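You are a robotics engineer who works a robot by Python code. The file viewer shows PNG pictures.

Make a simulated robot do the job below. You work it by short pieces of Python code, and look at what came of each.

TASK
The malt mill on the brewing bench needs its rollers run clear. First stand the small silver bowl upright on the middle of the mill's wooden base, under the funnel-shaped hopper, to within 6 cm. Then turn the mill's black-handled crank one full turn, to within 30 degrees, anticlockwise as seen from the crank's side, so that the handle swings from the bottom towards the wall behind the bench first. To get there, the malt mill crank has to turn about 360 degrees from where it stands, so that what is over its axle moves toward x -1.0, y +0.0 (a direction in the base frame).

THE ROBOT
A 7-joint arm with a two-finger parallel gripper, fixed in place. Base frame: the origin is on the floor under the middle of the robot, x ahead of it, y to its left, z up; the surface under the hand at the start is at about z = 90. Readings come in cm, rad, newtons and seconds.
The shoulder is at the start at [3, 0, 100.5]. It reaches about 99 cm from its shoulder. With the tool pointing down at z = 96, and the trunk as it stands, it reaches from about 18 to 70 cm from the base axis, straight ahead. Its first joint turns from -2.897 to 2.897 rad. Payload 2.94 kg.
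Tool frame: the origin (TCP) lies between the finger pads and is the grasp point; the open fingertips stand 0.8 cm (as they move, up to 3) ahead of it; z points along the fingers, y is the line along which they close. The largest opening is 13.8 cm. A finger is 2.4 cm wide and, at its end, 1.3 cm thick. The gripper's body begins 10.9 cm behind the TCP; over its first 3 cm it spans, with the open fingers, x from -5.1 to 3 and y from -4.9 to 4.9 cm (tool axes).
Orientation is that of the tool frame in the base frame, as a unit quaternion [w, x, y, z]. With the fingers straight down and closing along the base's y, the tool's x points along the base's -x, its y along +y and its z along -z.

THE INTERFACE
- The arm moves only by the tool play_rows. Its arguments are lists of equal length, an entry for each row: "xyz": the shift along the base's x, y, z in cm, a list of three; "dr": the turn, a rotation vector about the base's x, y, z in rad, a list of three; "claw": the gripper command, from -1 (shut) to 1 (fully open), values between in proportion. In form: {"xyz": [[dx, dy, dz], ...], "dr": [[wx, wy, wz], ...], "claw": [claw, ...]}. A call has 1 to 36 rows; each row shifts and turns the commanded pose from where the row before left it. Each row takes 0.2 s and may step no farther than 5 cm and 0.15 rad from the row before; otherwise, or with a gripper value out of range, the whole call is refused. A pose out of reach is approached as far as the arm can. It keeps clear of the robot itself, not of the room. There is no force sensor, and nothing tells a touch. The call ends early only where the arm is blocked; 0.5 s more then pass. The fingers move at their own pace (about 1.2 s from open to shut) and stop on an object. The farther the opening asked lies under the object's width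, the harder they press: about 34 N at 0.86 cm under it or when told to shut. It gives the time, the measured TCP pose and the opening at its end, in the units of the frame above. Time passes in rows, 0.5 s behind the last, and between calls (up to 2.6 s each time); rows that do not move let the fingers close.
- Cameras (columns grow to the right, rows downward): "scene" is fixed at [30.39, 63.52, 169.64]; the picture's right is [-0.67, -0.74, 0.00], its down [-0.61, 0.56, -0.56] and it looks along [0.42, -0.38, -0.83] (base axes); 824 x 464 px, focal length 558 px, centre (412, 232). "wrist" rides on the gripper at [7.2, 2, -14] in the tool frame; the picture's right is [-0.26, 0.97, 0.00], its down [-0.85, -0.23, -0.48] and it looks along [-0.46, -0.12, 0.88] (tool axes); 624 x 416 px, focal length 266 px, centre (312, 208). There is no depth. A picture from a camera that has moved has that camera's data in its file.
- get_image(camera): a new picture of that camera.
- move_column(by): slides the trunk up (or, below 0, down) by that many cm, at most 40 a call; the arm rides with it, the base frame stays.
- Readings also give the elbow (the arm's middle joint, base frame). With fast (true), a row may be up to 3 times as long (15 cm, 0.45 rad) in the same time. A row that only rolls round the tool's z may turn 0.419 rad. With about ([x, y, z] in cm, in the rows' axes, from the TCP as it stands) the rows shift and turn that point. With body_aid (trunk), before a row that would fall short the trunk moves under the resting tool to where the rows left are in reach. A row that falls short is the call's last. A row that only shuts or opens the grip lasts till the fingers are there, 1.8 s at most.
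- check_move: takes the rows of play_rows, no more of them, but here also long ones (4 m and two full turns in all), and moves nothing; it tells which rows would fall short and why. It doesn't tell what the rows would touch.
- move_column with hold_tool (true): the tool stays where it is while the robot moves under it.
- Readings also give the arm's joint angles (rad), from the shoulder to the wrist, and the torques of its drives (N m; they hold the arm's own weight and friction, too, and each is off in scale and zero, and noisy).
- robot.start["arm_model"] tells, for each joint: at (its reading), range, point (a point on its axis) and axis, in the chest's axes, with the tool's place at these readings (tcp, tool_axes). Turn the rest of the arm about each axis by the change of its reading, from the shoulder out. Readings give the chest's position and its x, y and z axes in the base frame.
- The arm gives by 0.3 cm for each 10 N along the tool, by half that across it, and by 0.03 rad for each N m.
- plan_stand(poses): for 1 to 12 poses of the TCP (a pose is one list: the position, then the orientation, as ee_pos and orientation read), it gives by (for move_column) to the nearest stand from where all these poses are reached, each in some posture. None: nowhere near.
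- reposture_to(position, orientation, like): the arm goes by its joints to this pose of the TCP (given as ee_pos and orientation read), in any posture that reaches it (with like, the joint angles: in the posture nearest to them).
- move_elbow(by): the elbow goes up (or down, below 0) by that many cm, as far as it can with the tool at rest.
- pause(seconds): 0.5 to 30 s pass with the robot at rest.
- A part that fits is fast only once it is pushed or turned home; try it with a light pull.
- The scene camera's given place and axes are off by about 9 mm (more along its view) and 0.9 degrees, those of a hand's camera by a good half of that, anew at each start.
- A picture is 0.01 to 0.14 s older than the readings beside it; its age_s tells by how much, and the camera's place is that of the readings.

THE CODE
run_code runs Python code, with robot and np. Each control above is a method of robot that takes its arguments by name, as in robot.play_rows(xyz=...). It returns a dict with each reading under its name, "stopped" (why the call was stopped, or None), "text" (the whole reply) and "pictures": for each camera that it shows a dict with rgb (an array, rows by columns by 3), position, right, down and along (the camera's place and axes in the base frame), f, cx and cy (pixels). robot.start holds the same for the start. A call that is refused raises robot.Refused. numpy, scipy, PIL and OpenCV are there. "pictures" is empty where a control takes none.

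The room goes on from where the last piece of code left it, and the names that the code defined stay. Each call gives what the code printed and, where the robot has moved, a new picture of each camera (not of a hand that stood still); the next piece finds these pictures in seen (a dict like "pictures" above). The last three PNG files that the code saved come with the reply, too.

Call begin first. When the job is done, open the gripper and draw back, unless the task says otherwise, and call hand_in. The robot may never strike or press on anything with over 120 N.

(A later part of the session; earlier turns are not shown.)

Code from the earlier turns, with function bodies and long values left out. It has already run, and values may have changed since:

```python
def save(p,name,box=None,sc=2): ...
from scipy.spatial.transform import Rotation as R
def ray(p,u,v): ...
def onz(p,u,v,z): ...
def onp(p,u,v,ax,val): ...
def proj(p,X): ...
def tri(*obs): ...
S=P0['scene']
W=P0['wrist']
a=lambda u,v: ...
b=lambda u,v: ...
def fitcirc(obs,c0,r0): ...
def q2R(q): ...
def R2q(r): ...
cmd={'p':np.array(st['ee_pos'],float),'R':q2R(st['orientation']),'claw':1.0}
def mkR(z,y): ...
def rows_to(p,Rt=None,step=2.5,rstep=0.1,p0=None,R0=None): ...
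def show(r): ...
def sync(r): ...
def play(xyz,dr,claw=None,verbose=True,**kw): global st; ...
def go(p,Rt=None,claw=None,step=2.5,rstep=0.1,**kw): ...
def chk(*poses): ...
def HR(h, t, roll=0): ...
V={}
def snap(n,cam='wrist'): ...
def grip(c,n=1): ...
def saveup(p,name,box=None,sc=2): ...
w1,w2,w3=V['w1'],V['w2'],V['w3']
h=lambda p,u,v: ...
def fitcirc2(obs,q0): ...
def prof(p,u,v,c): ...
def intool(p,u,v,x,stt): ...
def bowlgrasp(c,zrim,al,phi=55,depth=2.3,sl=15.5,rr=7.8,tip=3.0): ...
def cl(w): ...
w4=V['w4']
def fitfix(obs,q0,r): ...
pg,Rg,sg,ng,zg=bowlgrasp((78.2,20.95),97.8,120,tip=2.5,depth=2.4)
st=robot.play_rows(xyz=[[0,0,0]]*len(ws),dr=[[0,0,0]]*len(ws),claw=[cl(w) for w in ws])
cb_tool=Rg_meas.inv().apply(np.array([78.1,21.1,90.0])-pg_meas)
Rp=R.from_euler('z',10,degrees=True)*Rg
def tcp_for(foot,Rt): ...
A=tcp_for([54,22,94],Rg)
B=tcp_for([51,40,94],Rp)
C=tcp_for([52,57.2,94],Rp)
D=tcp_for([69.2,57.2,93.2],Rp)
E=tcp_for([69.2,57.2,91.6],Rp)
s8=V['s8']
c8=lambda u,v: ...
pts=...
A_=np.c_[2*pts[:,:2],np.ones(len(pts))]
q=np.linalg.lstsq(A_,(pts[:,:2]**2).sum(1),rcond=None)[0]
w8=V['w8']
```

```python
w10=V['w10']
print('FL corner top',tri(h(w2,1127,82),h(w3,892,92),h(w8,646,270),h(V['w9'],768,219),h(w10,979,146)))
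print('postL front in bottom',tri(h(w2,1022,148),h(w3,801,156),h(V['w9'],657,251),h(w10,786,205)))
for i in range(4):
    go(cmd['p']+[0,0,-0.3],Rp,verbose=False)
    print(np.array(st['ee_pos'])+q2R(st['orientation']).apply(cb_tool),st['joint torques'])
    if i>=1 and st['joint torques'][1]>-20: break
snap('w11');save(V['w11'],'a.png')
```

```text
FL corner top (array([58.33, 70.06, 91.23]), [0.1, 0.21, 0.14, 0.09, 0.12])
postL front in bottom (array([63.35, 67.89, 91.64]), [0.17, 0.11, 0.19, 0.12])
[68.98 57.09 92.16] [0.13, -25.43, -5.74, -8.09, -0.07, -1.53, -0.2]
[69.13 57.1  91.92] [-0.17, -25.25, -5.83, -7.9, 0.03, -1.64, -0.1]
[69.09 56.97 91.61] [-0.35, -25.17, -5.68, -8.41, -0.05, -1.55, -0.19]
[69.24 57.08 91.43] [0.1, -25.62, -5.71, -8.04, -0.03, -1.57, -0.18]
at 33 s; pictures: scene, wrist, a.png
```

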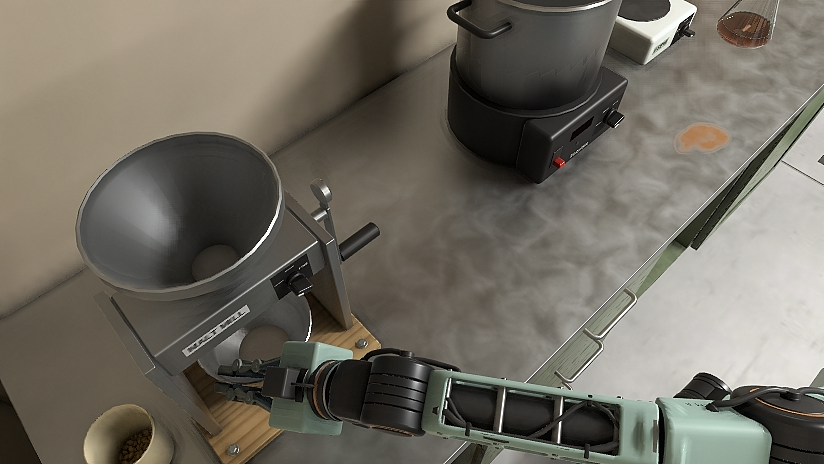

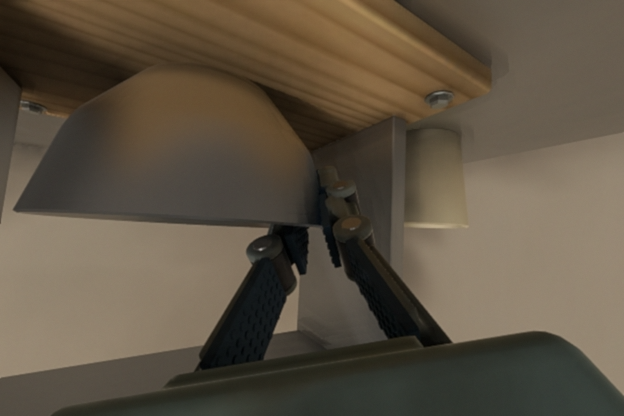

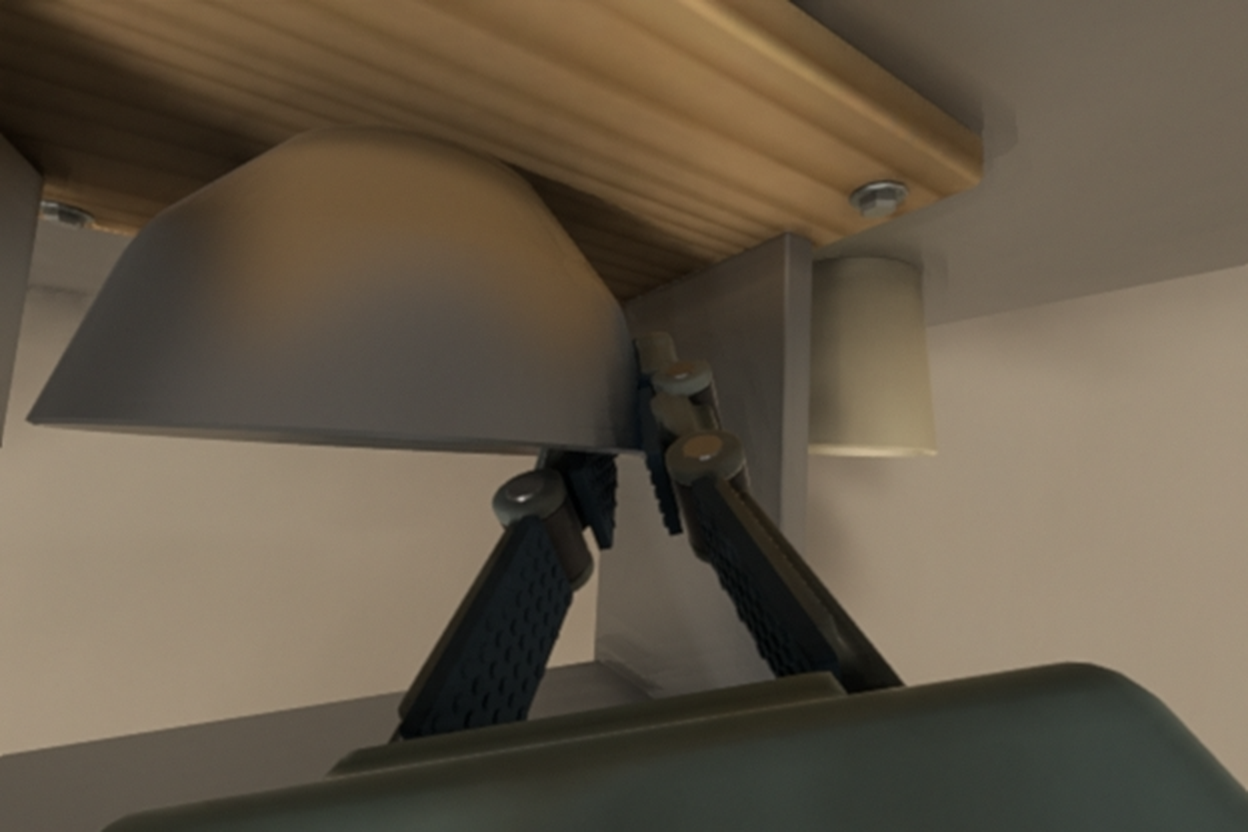

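```python
for i in range(3):
    go(cmd['p']+[0,0,-0.2],Rp,verbose=False)
    print(np.array(st['ee_pos'])+q2R(st['orientation']).apply(cb_tool),st['joint torques'])
    if st['joint torques'][1]>-24.2 or st['joint torques'][5]>-1.15: break
snap('w11');save(V['w11'],'a.png')
```

```text
[69.07 56.98 91.41] [-0.38, -23.33, -4.62, -6.0, 0.05, -0.76, -0.13]
at 33 s; pictures: scene, wrist, a.png
```

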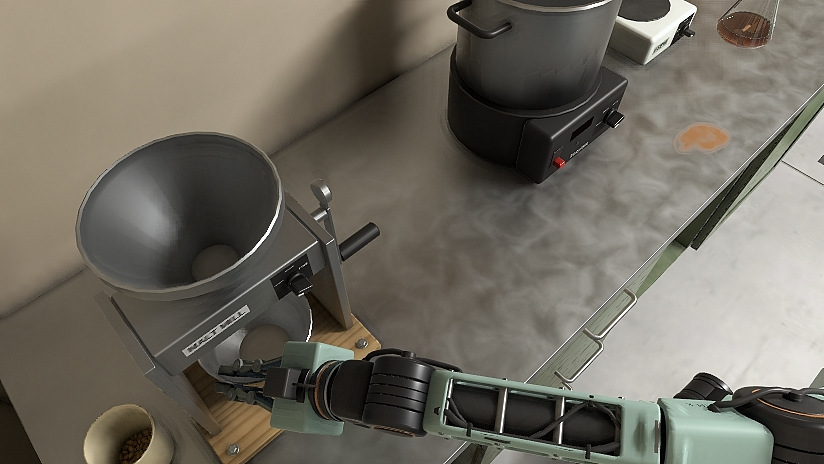

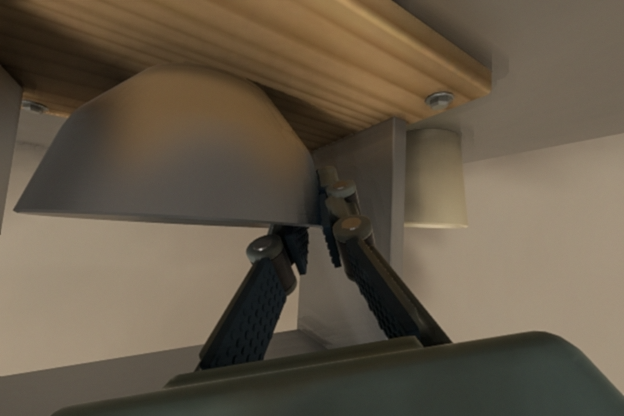

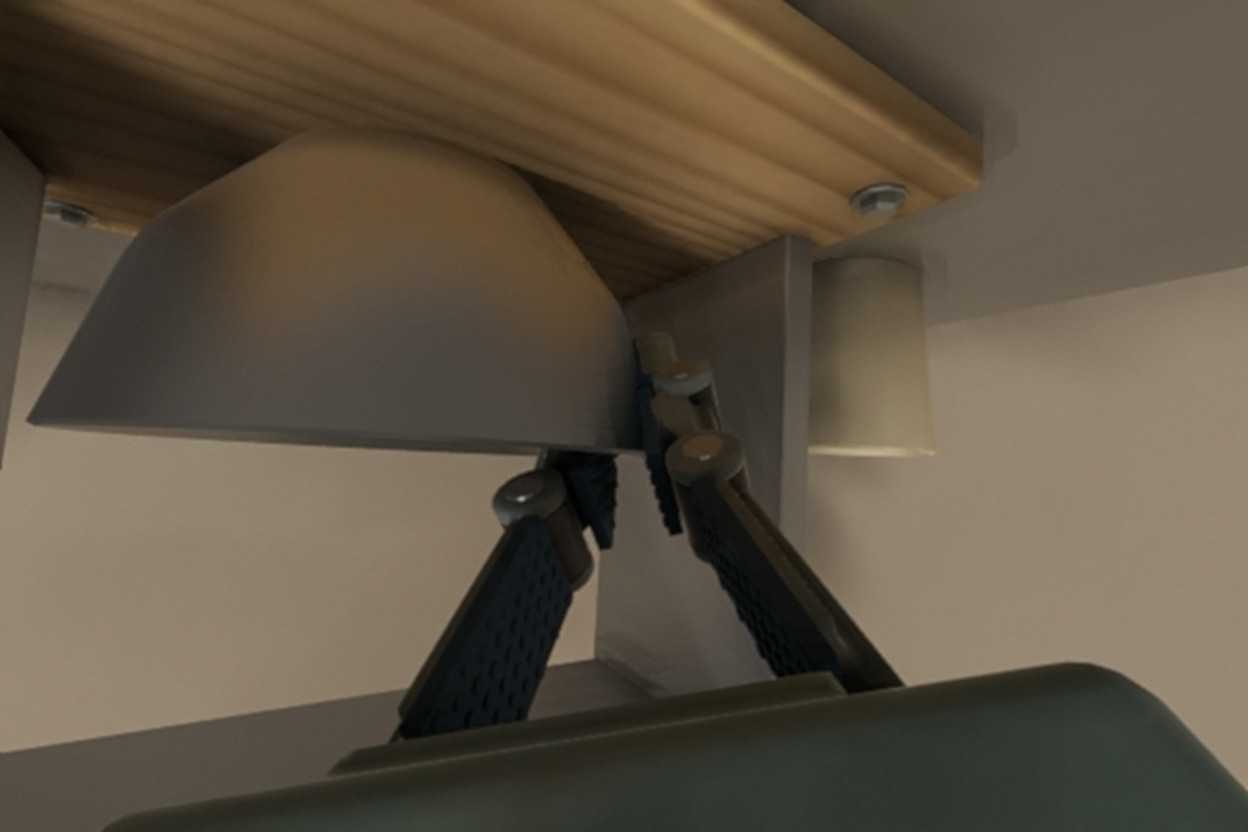

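```python
ws=[1.0,1.5,2.0,2.6,3.2,3.2,3.2]
st=robot.play_rows(xyz=[[0,0,0]]*len(ws),dr=[[0,0,0]]*len(ws),claw=[cl(w) for w in ws]);cmd['claw']=cl(3.2);show(st)
snap('w12')
zp=Rp.apply([0,0,1]);sp=R.from_euler('z',10,degrees=True).apply(sg)
go(cmd['p']-4*zp-2.2*sp,Rp,step=1.0)
snap('w13')
go(cmd['p']+[-9,-4,0.5],Rp,step=1.5)
snap('w14');snap('s14','scene')
save(V['w12'],'a.png');save(V['w13'],'b.png');save(V['s14'],'c.png',(130,230,530,464),3)
```

```text
t 35.6 pos [64.5, 62.55, 98.15] q [0.471, -0.359, 0.805, 0.041] grip 3.23 stopped None
  J [-1.197, 1.08, -0.824, 0.852, 0.522, 0.454, -0.106] T [-0.31, -24.82, -5.26, -7.58, 0.1, -1.37, -0.11] elbow [17.11, 29.7, 115.38] chest [0.02, -0.01, 100.43]
t 37.3 pos [61.4, 61.36, 102.11] q [0.471, -0.359, 0.805, 0.042] grip 3.23 stopped None
  J [-1.295, 0.953, -0.85, 1.002, 0.487, 0.454, -0.117] T [0.0, -23.28, -5.82, -7.95, 0.05, -1.35, -0.1] elbow [13.8, 28.84, 119.28] chest [0.03, -0.0, 100.43]
t 39.1 pos [52.21, 57.28, 102.75] q [0.472, -0.359, 0.804, 0.043] grip 3.23 stopped None
  J [-1.607, 0.74, -0.963, 1.464, 0.41, 0.281, -0.091] T [-0.43, -18.13, -6.75, -7.81, 0.13, -1.31, -0.09] elbow [4.97, 25.91, 126.07] chest [0.03, -0.0, 100.43]
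at 39 s; pictures: scene, wrist, a.png, b.png, c.png
```

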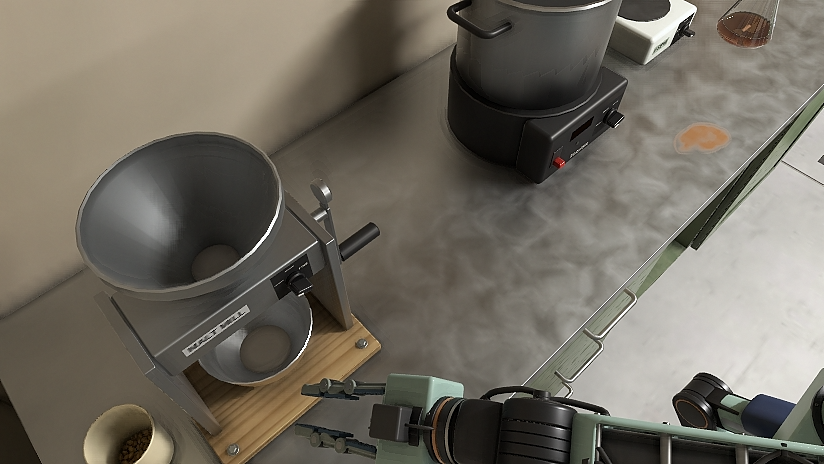

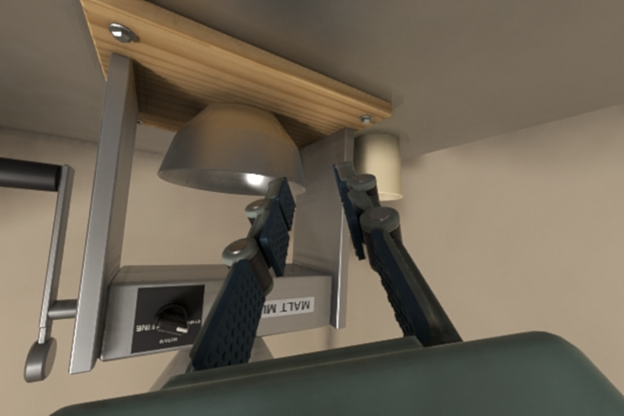

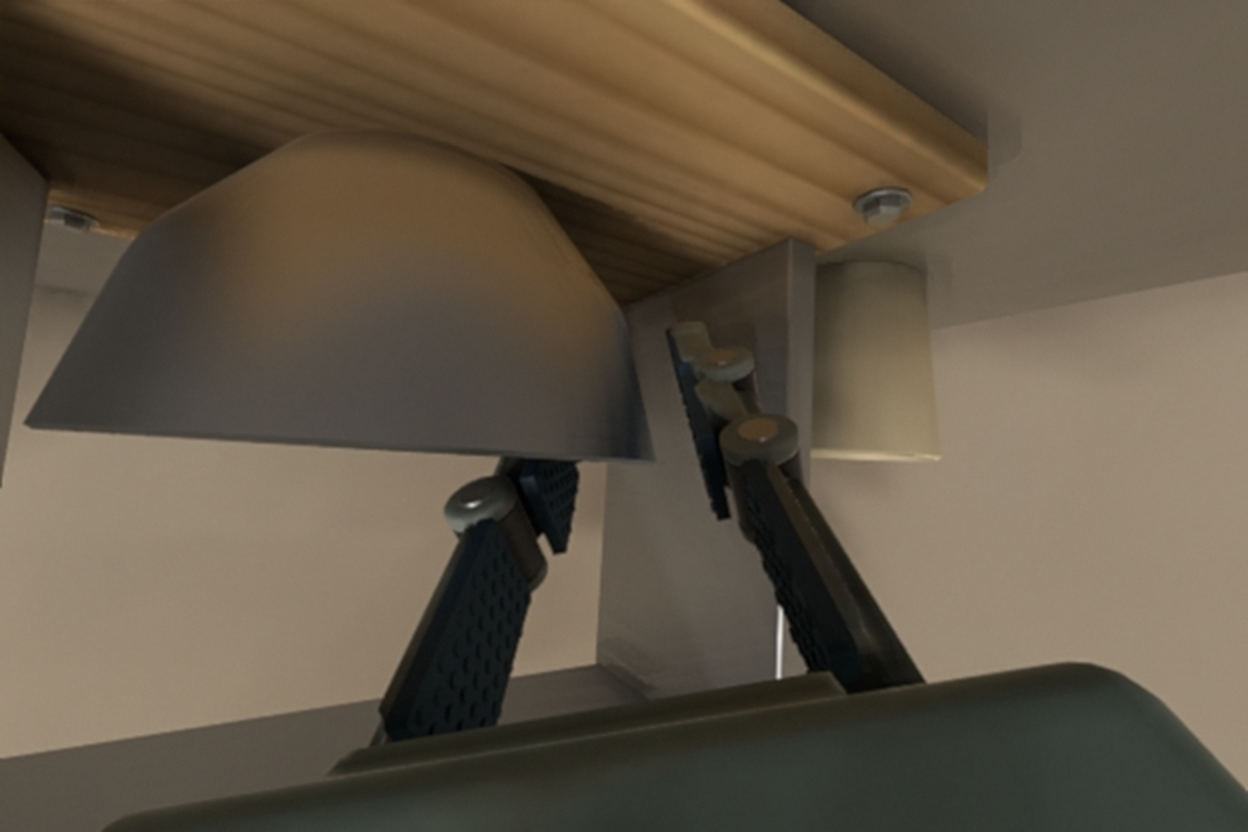

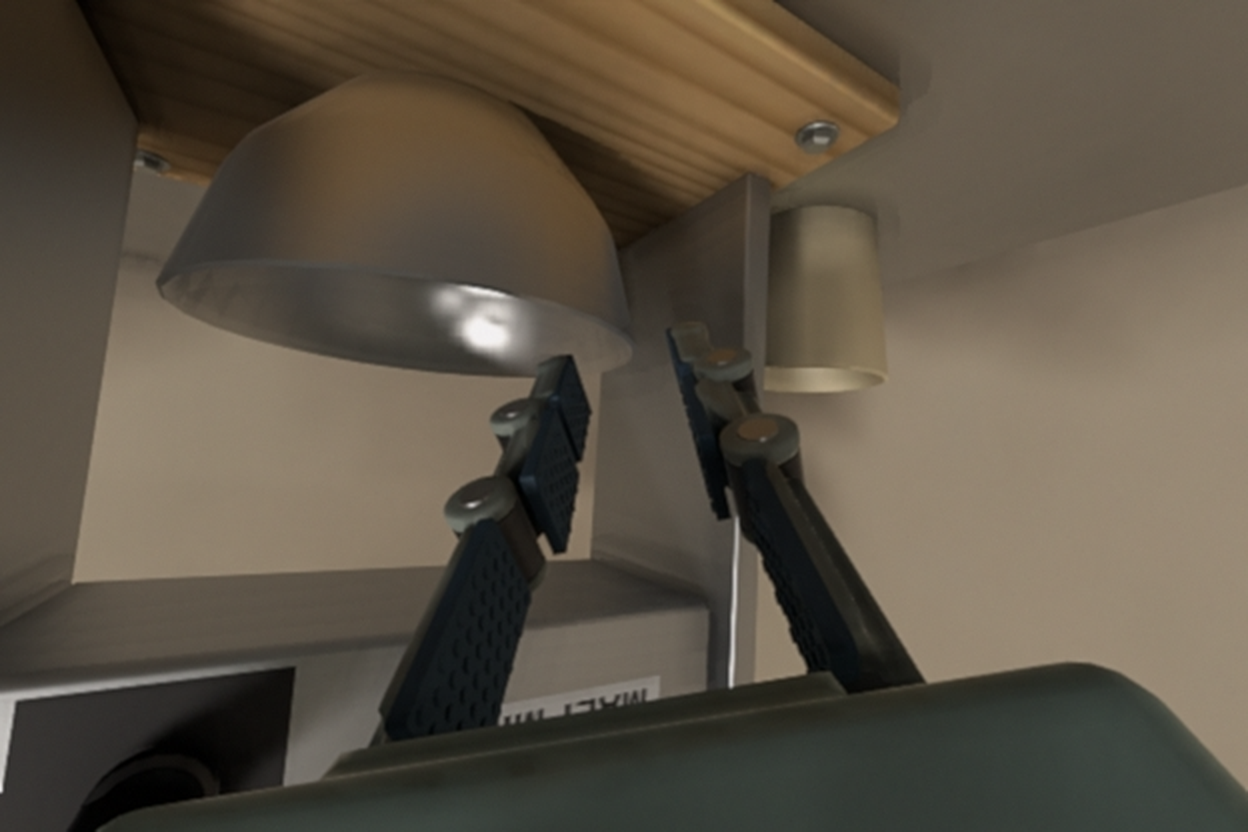

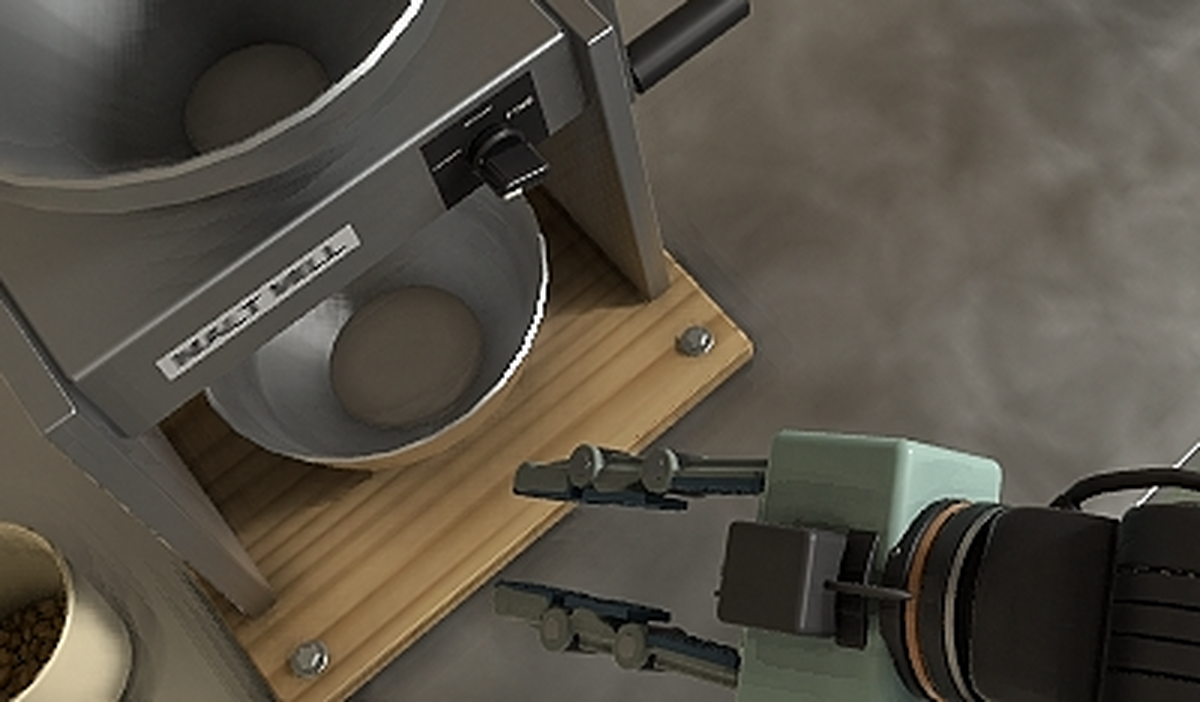

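```python
w14=V['w14'];s14=V['s14']
print('bowl foot (scene)',onz(s14,*c8(407,357),91.7),'base mid (scene)',onz(s14,*c8(695,340),92)*.5+onz(s14,*c8(309,660),92)*.5+[9,0,0])
print('axle at arm',tri(h(w3,442,605),(w14,50,311),(S,*b(330,567))))
print('cw',tri((w14,40,360),(S,*b(305,455))))
print('root',tri(h(W,1228,366),h(w3,383,427),(w14,60,178),h(w4,1090,382),h(V['w5'],1165,585),h(V['w7'],1160,452)))
print('end',tri(h(W,1104,386),h(w1,811,368),h(w3,254,455),h(w4,912,357),h(V['w5'],985,590),h(V['w7'],983,434)))
for p,d in [(V['w5'],95),(V['w7'],88),(w4,85)]:
    X=np.array([69,35.4,100.9]);print('dia',d/2/p['f']*((X-p['position'])@p['along']))
print('axle on x=69',onp(w14,50,311,0,69),onp(w3,221,302.5,0,69),'root',onp(w14,60,178,0,69),onp(w3,191.5,213.5,0,69))
save(w14,'a.png',(0,140,160,400),4)
kp=[(449,10),(465,3),(510,25),(490,35)]
print('kettle handle', tri((S,452,12),h(w2,237,732)),tri((S,508,26),h(w2,60,805)))
```

```text
bowl foot (scene) [68.61 57.97 91.7 ] base mid (scene) [68.56 58.09 92.  ]
axle at arm (array([ 68.94,  42.86, 111.75]), [0.21, 0.23, 0.44])
cw (array([ 69.46,  42.69, 115.67]), [0.37, 0.37])
root (array([ 68.78,  42.18, 100.94]), [0.37, 0.21, 0.15, 0.18, 0.19, 0.02])
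end (array([ 69.09,  35.26, 100.84]), [0.31, 0.05, 0.16, 0.04, 0.13, 0.18])
dia 2.3772379362101317
dia 2.255214799249531
dia 2.289677213883677
axle on x=69 [ 69.    42.61 111.79] [ 69.    42.64 111.85] root [ 69.    42.09 100.78] [ 69.    41.98 101.08]
kettle handle (array([ 81.16,   9.58, 119.07]), [0.23, 0.23]) (array([ 73.83,   4.76, 118.35]), [0.03, 0.03])
at 39 s; pictures: a.png
```

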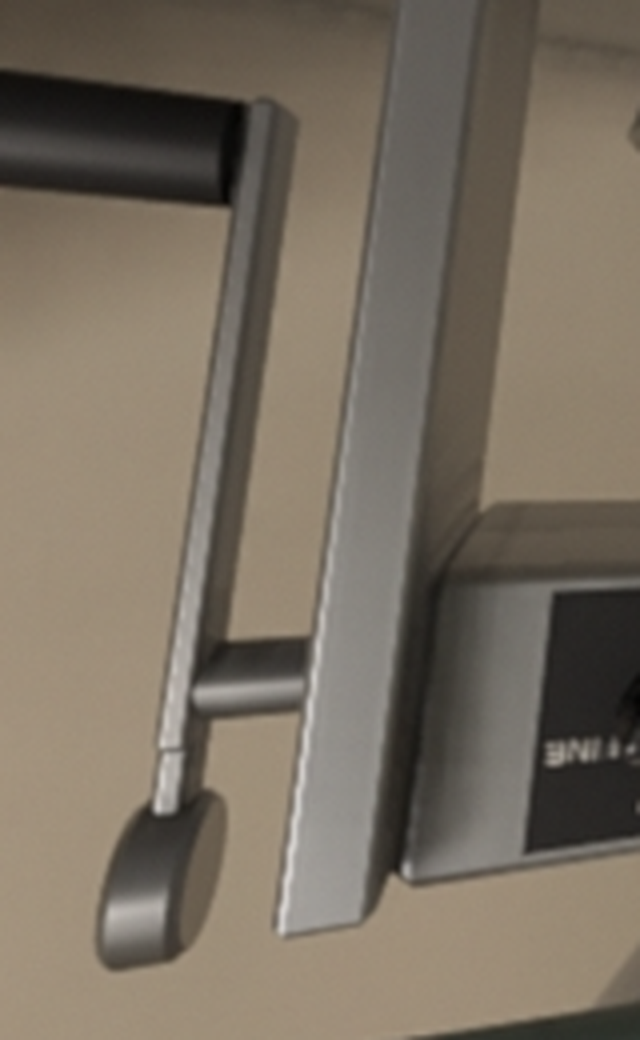

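```python
AX=np.array([69.0,38.0,111.85]);RAD=11.0
def crankR(gam=-10,hd=33):
    g=np.radians(gam);b_=np.radians(hd)
    return mkR([np.cos(b_)*np.cos(g),np.sin(b_),np.cos(b_)*np.sin(g)],[np.sin(g),0,-np.cos(g)])
def hpos(th): 
    t=np.radians(th);return AX+RAD*np.array([np.sin(t),0,-np.cos(t)])
Rc=crankR();zc=Rc.apply([0,0,1]);print(Rc.as_matrix())
go([49,45,106],Rp,step=2)
st=robot.move_column(by=16,hold_tool=True);show(st)
pre=hpos(0)-10*zc
chk(([52,30,106],Rc),(pre,Rc),*[(hpos(t),Rc) for t in range(0,361,30)])
```

```text
[[ 0.54 -0.17  0.83]
 [-0.84 -0.    0.54]
 [-0.09 -0.98 -0.15]]
t 40.9 pos [48.92, 44.79, 105.81] q [0.471, -0.36, 0.804, 0.042] grip 3.23 stopped None
  J [-1.869, 0.408, -1.176, 1.887, 0.265, 0.141, -0.166] T [-0.63, -10.25, -4.18, -8.76, 0.17, -1.31, -0.07] elbow [1.48, 15.78, 133.12] chest [0.02, 0.01, 100.43]
t 43.9 pos [48.93, 44.81, 105.77] q [0.471, -0.359, 0.805, 0.041] grip 3.23 stopped None
  J [-1.485, 0.576, -0.693, 2.044, 0.337, -0.274, -0.157] T [-0.55, -16.54, -3.87, -6.52, 0.29, -1.31, -0.2] elbow [7.09, 21.31, 145.22] chest [-0.07, 0.01, 116.45]
every row is in reach
at 44 s; pictures: scene, wrist
```

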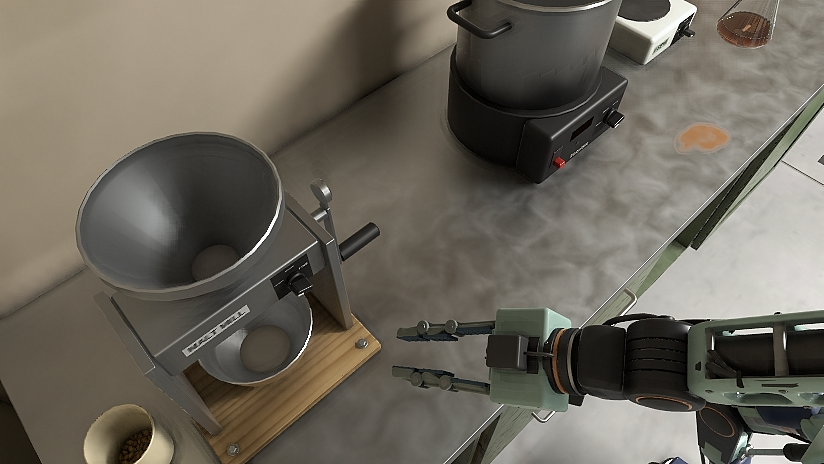

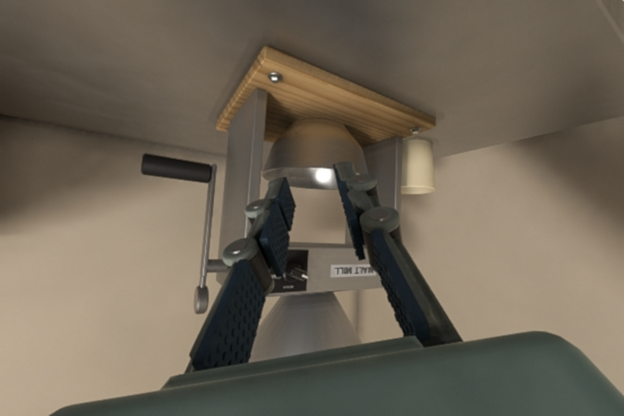

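```python
V['w15']=seen['wrist']
go([52,28,106],Rc,claw=cl(5.5),step=2)
go(pre,Rc,step=1.5)
snap('w16');snap('s16','scene')
save(V['w16'],'a.png');save(V['s16'],'b.png',(260,150,560,380),4)
```

```text
t 47.0 pos [51.85, 27.77, 105.72] q [-0.589, 0.65, -0.389, 0.283] grip 5.48 stopped None
  J [-1.403, 1.005, -1.011, 2.459, -0.024, -1.403, -0.672] T [0.07, -14.06, -6.19, -1.83, 1.45, -1.05, -0.06] elbow [10.87, 30.3, 134.07] chest [0.02, -0.08, 116.41]
t 48.9 pos [60.75, 32.38, 101.99] q [-0.589, 0.648, -0.389, 0.284] grip 5.48 stopped None
  J [-1.264, 1.148, -0.934, 2.117, 0.012, -1.244, -0.644] T [-0.69, -17.16, -7.29, -2.35, 1.46, -1.04, -0.16] elbow [15.43, 31.24, 129.19] chest [0.0, 0.03, 116.48]
at 49 s; pictures: scene, wrist, a.png, b.png
```

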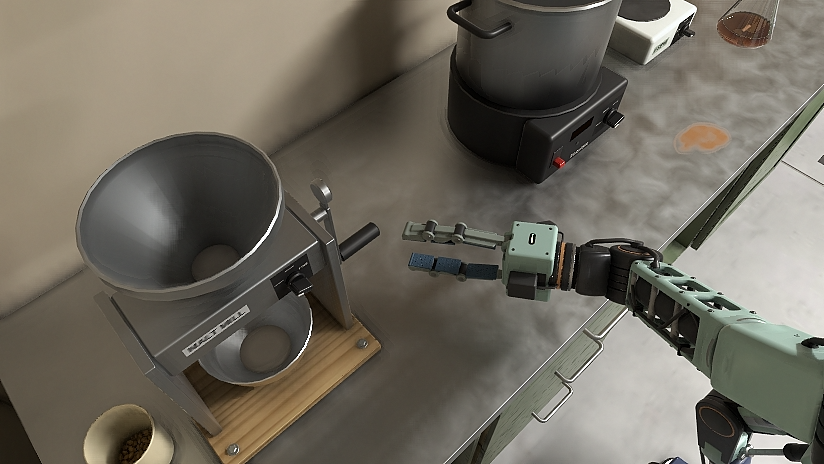

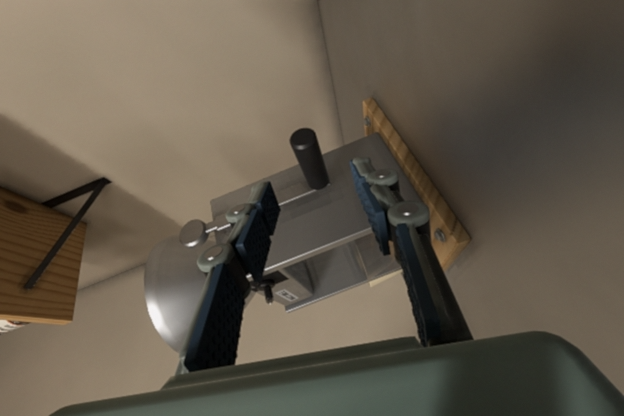

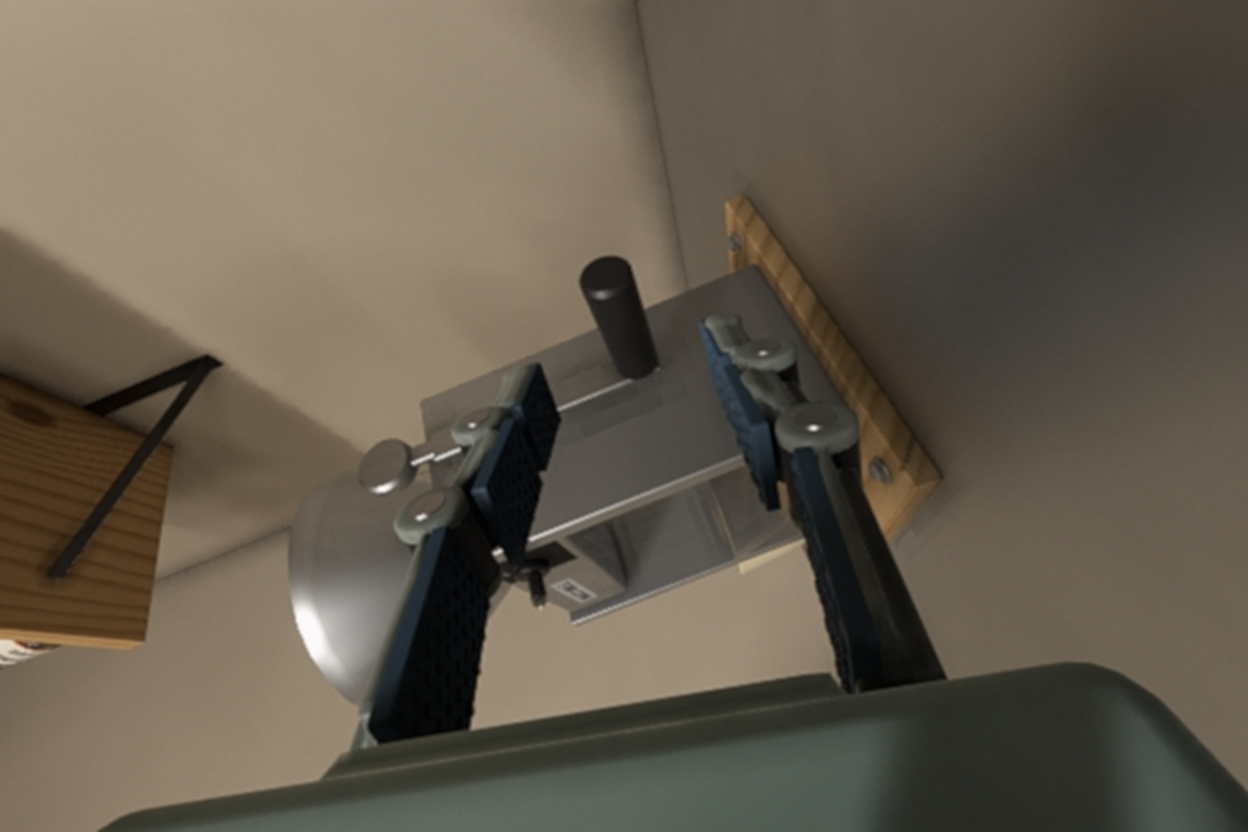

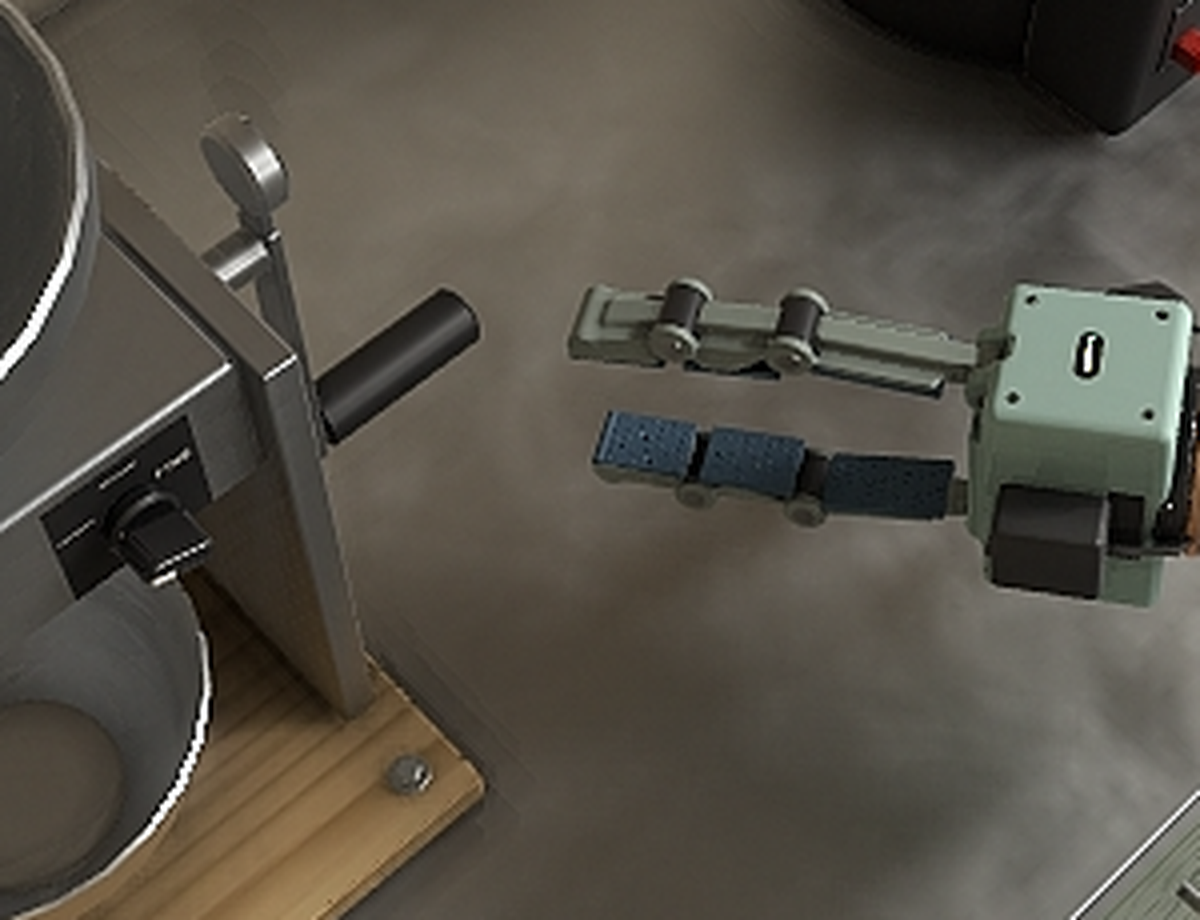

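```python
w16=V['w16'];w15=V['w15']
print('end',tri(h(w16,606,277),h(w4,912,357),h(V['w5'],985,590),h(V['w7'],983,434),(w15,146,164)))
print('end on y',onp(w16,303,138.5,1,35.2),'root',onp(w16,318,180,1,42.1),'cw',onp(w16,192,232,1,42.0))
print('post corners',onp(w16,421/2,403/2,1,45.4),onp(w16,753/2,266/2,1,45.4))
go(hpos(0)+[0,0,0.25],Rc,step=1.2)
snap('w17');snap('s17','scene')
save(V['w17'],'a.png');save(V['s17'],'b.png',(260,150,560,380),4)
```

```text
end (array([ 69.44,  35.56, 100.77]), [0.03, 0.08, 0.06, 0.11, 0.08])
end on y [ 69.11  35.2  100.77] root [ 69.47  42.1  100.76] cw [ 69.31  42.   115.54]
post corners [ 75.07  45.4  114.66] [75.13 45.4  91.52]
t 51.1 pos [68.88, 37.81, 100.88] q [-0.589, 0.648, -0.389, 0.284] grip 5.48 stopped None
  J [-1.155, 1.243, -0.913, 1.759, 0.01, -1.021, -0.623] T [-0.89, -20.76, -7.94, -3.53, 1.43, -1.07, -0.18] elbow [19.57, 30.6, 126.26] chest [-0.03, 0.03, 116.51]
at 51 s; pictures: scene, wrist, a.png, b.png
```

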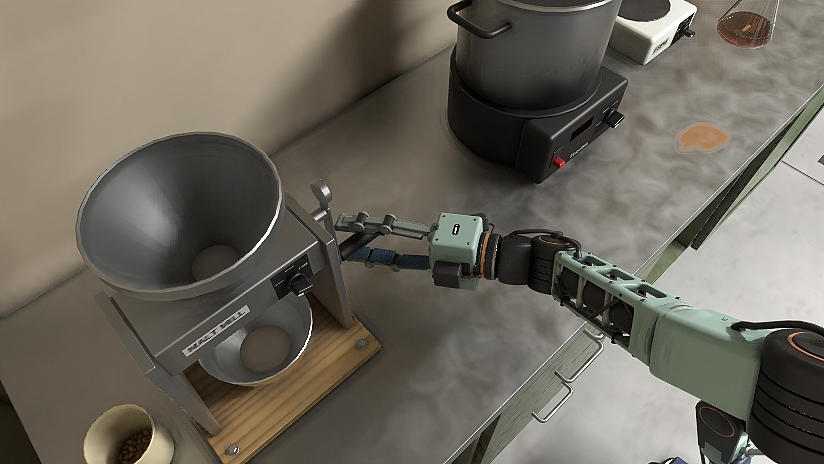

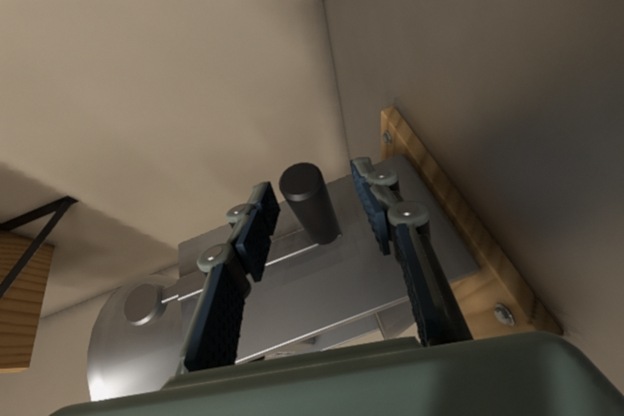

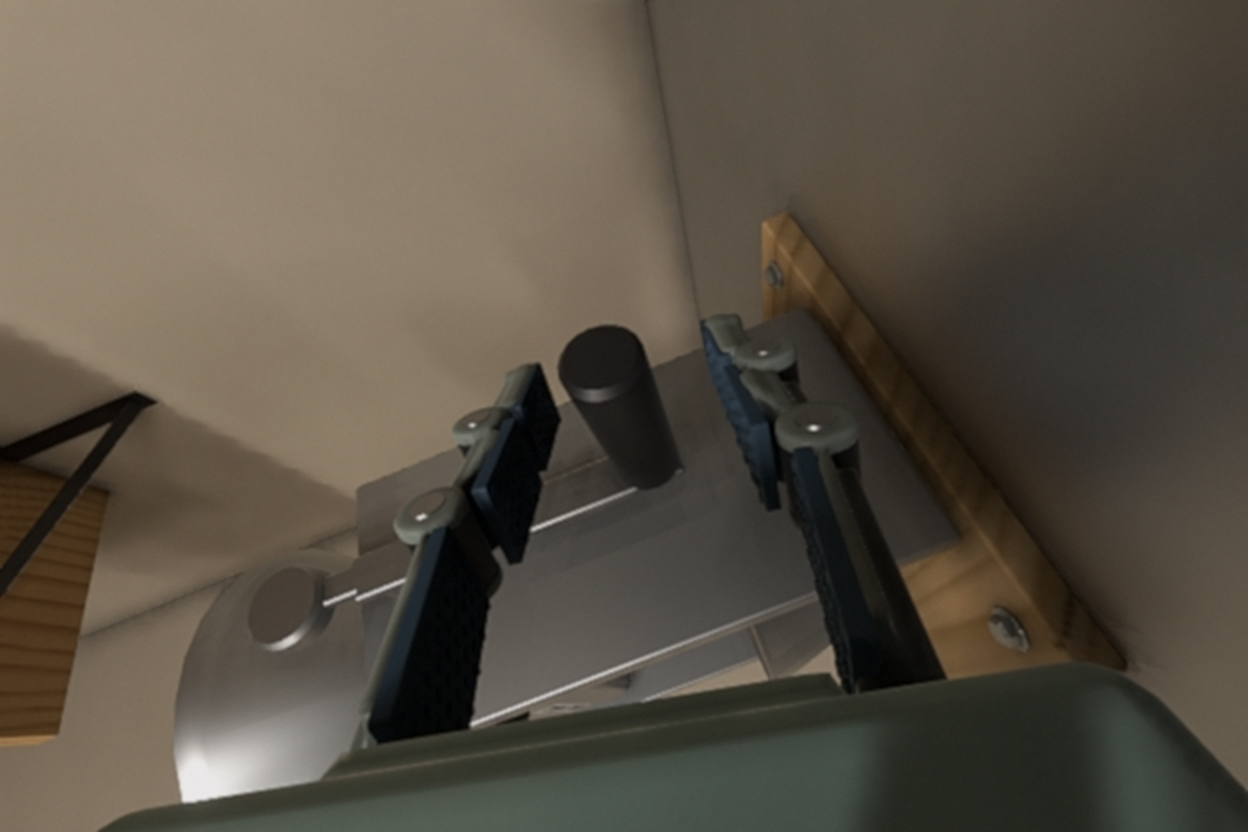

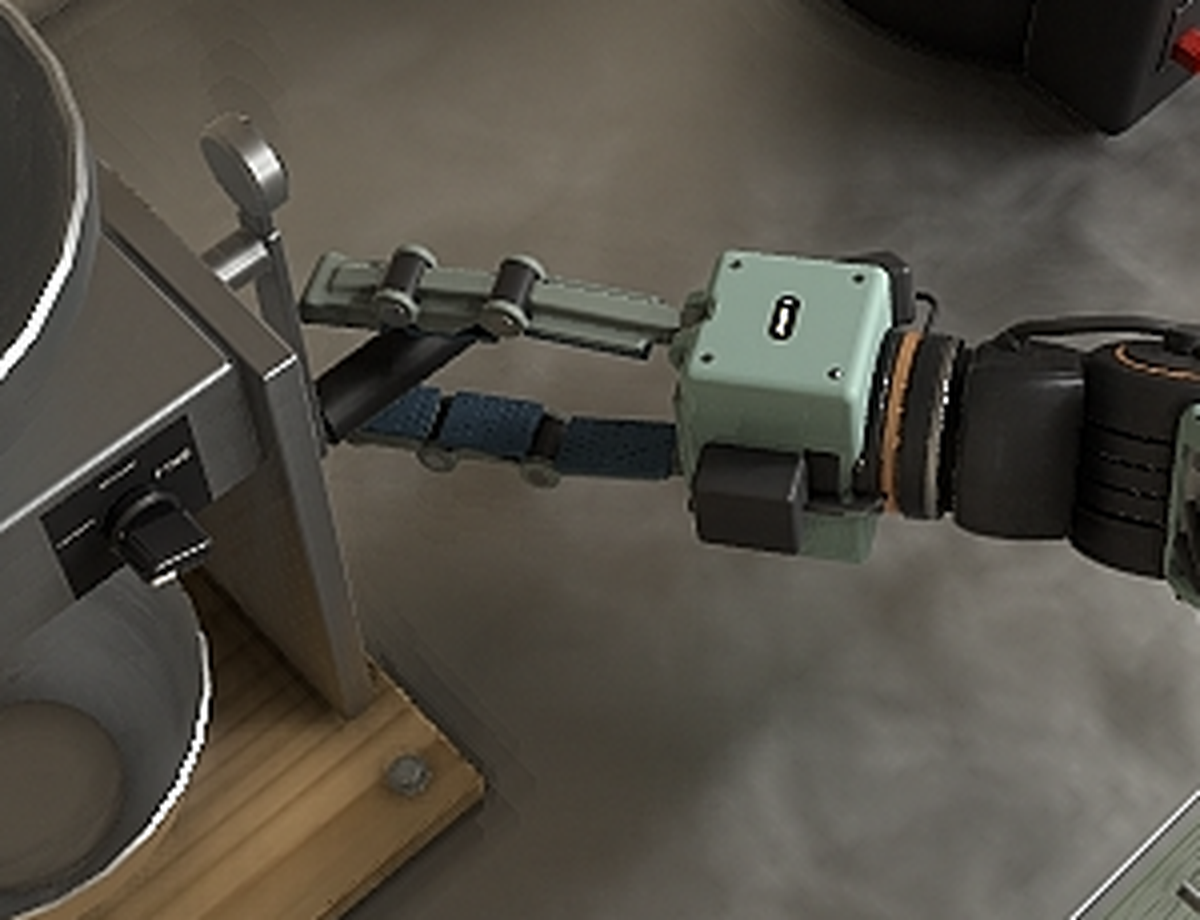

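```python
w17=V['w17']
print('end',tri(h(w16,606,277),h(w17,601,359),h(w4,912,357),h(V['w7'],983,434)),onp(w17,300.5,179.5,1,35.3),'cw',onp(w17,283/2,605/2,1,42.0))
AX=np.array([69.45,38.1,111.98])
go(hpos(0),Rc,verbose=False)
ws=[4.5,3.6,2.9,2.4,2.0,1.7,1.7,1.7]
st=robot.play_rows(xyz=[[0,0,0]]*len(ws),dr=[[0,0,0]]*len(ws),claw=[cl(w) for w in ws]);cmd['claw']=cl(1.7);show(st)
snap('k0');log=[(0,np.array(st['ee_pos']),st['joint torques'])]
TH=0
def turn(to,dth=3):
    global TH
    n=int(np.ceil(abs(to-TH)/dth));ths=np.linspace(TH,to,n+1)[1:]
    P=np.array([cmd['p']]+[hpos(t) for t in ths]);X=[list(map(float,d)) for d in np.diff(P,axis=0)]
    r=play(X,[[0,0,0]]*n)
    TH=to;print('th',to,'err',np.array(r['ee_pos'])-hpos(to));log.append((to,np.array(r['ee_pos']),r['joint torques']))
    snap('k%d'%to);snap('ks%d'%to,'scene');return r
turn(20,2.5)
save(V['k0'],'a.png');save(V['k20'],'c.png');save(V['ks20'],'b.png',(240,120,540,350),4)
```

```text
end (array([ 69.4 ,  35.46, 100.8 ]), [0.05, 0.07, 0.1, 0.09]) [ 69.36  35.3  100.82] cw [ 69.36  42.   115.69]
t 54.1 pos [69.31, 38.01, 100.86] q [-0.591, 0.648, -0.389, 0.283] grip 2.21 stopped None
  J [-1.145, 1.248, -0.911, 1.738, 0.009, -1.014, -0.621] T [-0.5, -18.38, -6.9, -2.68, 0.9, -0.65, -0.14] elbow [19.88, 30.62, 126.19] chest [-0.04, 0.02, 116.51]
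t 56.0 pos [73.0, 38.0, 101.4] q [-0.592, 0.648, -0.387, 0.284] grip 2.27 stopped None
  J [-1.065, 1.271, -0.909, 1.613, -0.035, -0.967, -0.599] T [1.89, -21.38, -9.17, -3.08, 1.61, -0.21, -0.08] elbow [21.9, 29.22, 125.3] chest [-0.04, 0.04, 116.51]
th 20 err [-0.21 -0.1  -0.24]
at 56 s; pictures: scene, wrist, a.png, c.png, b.png
```

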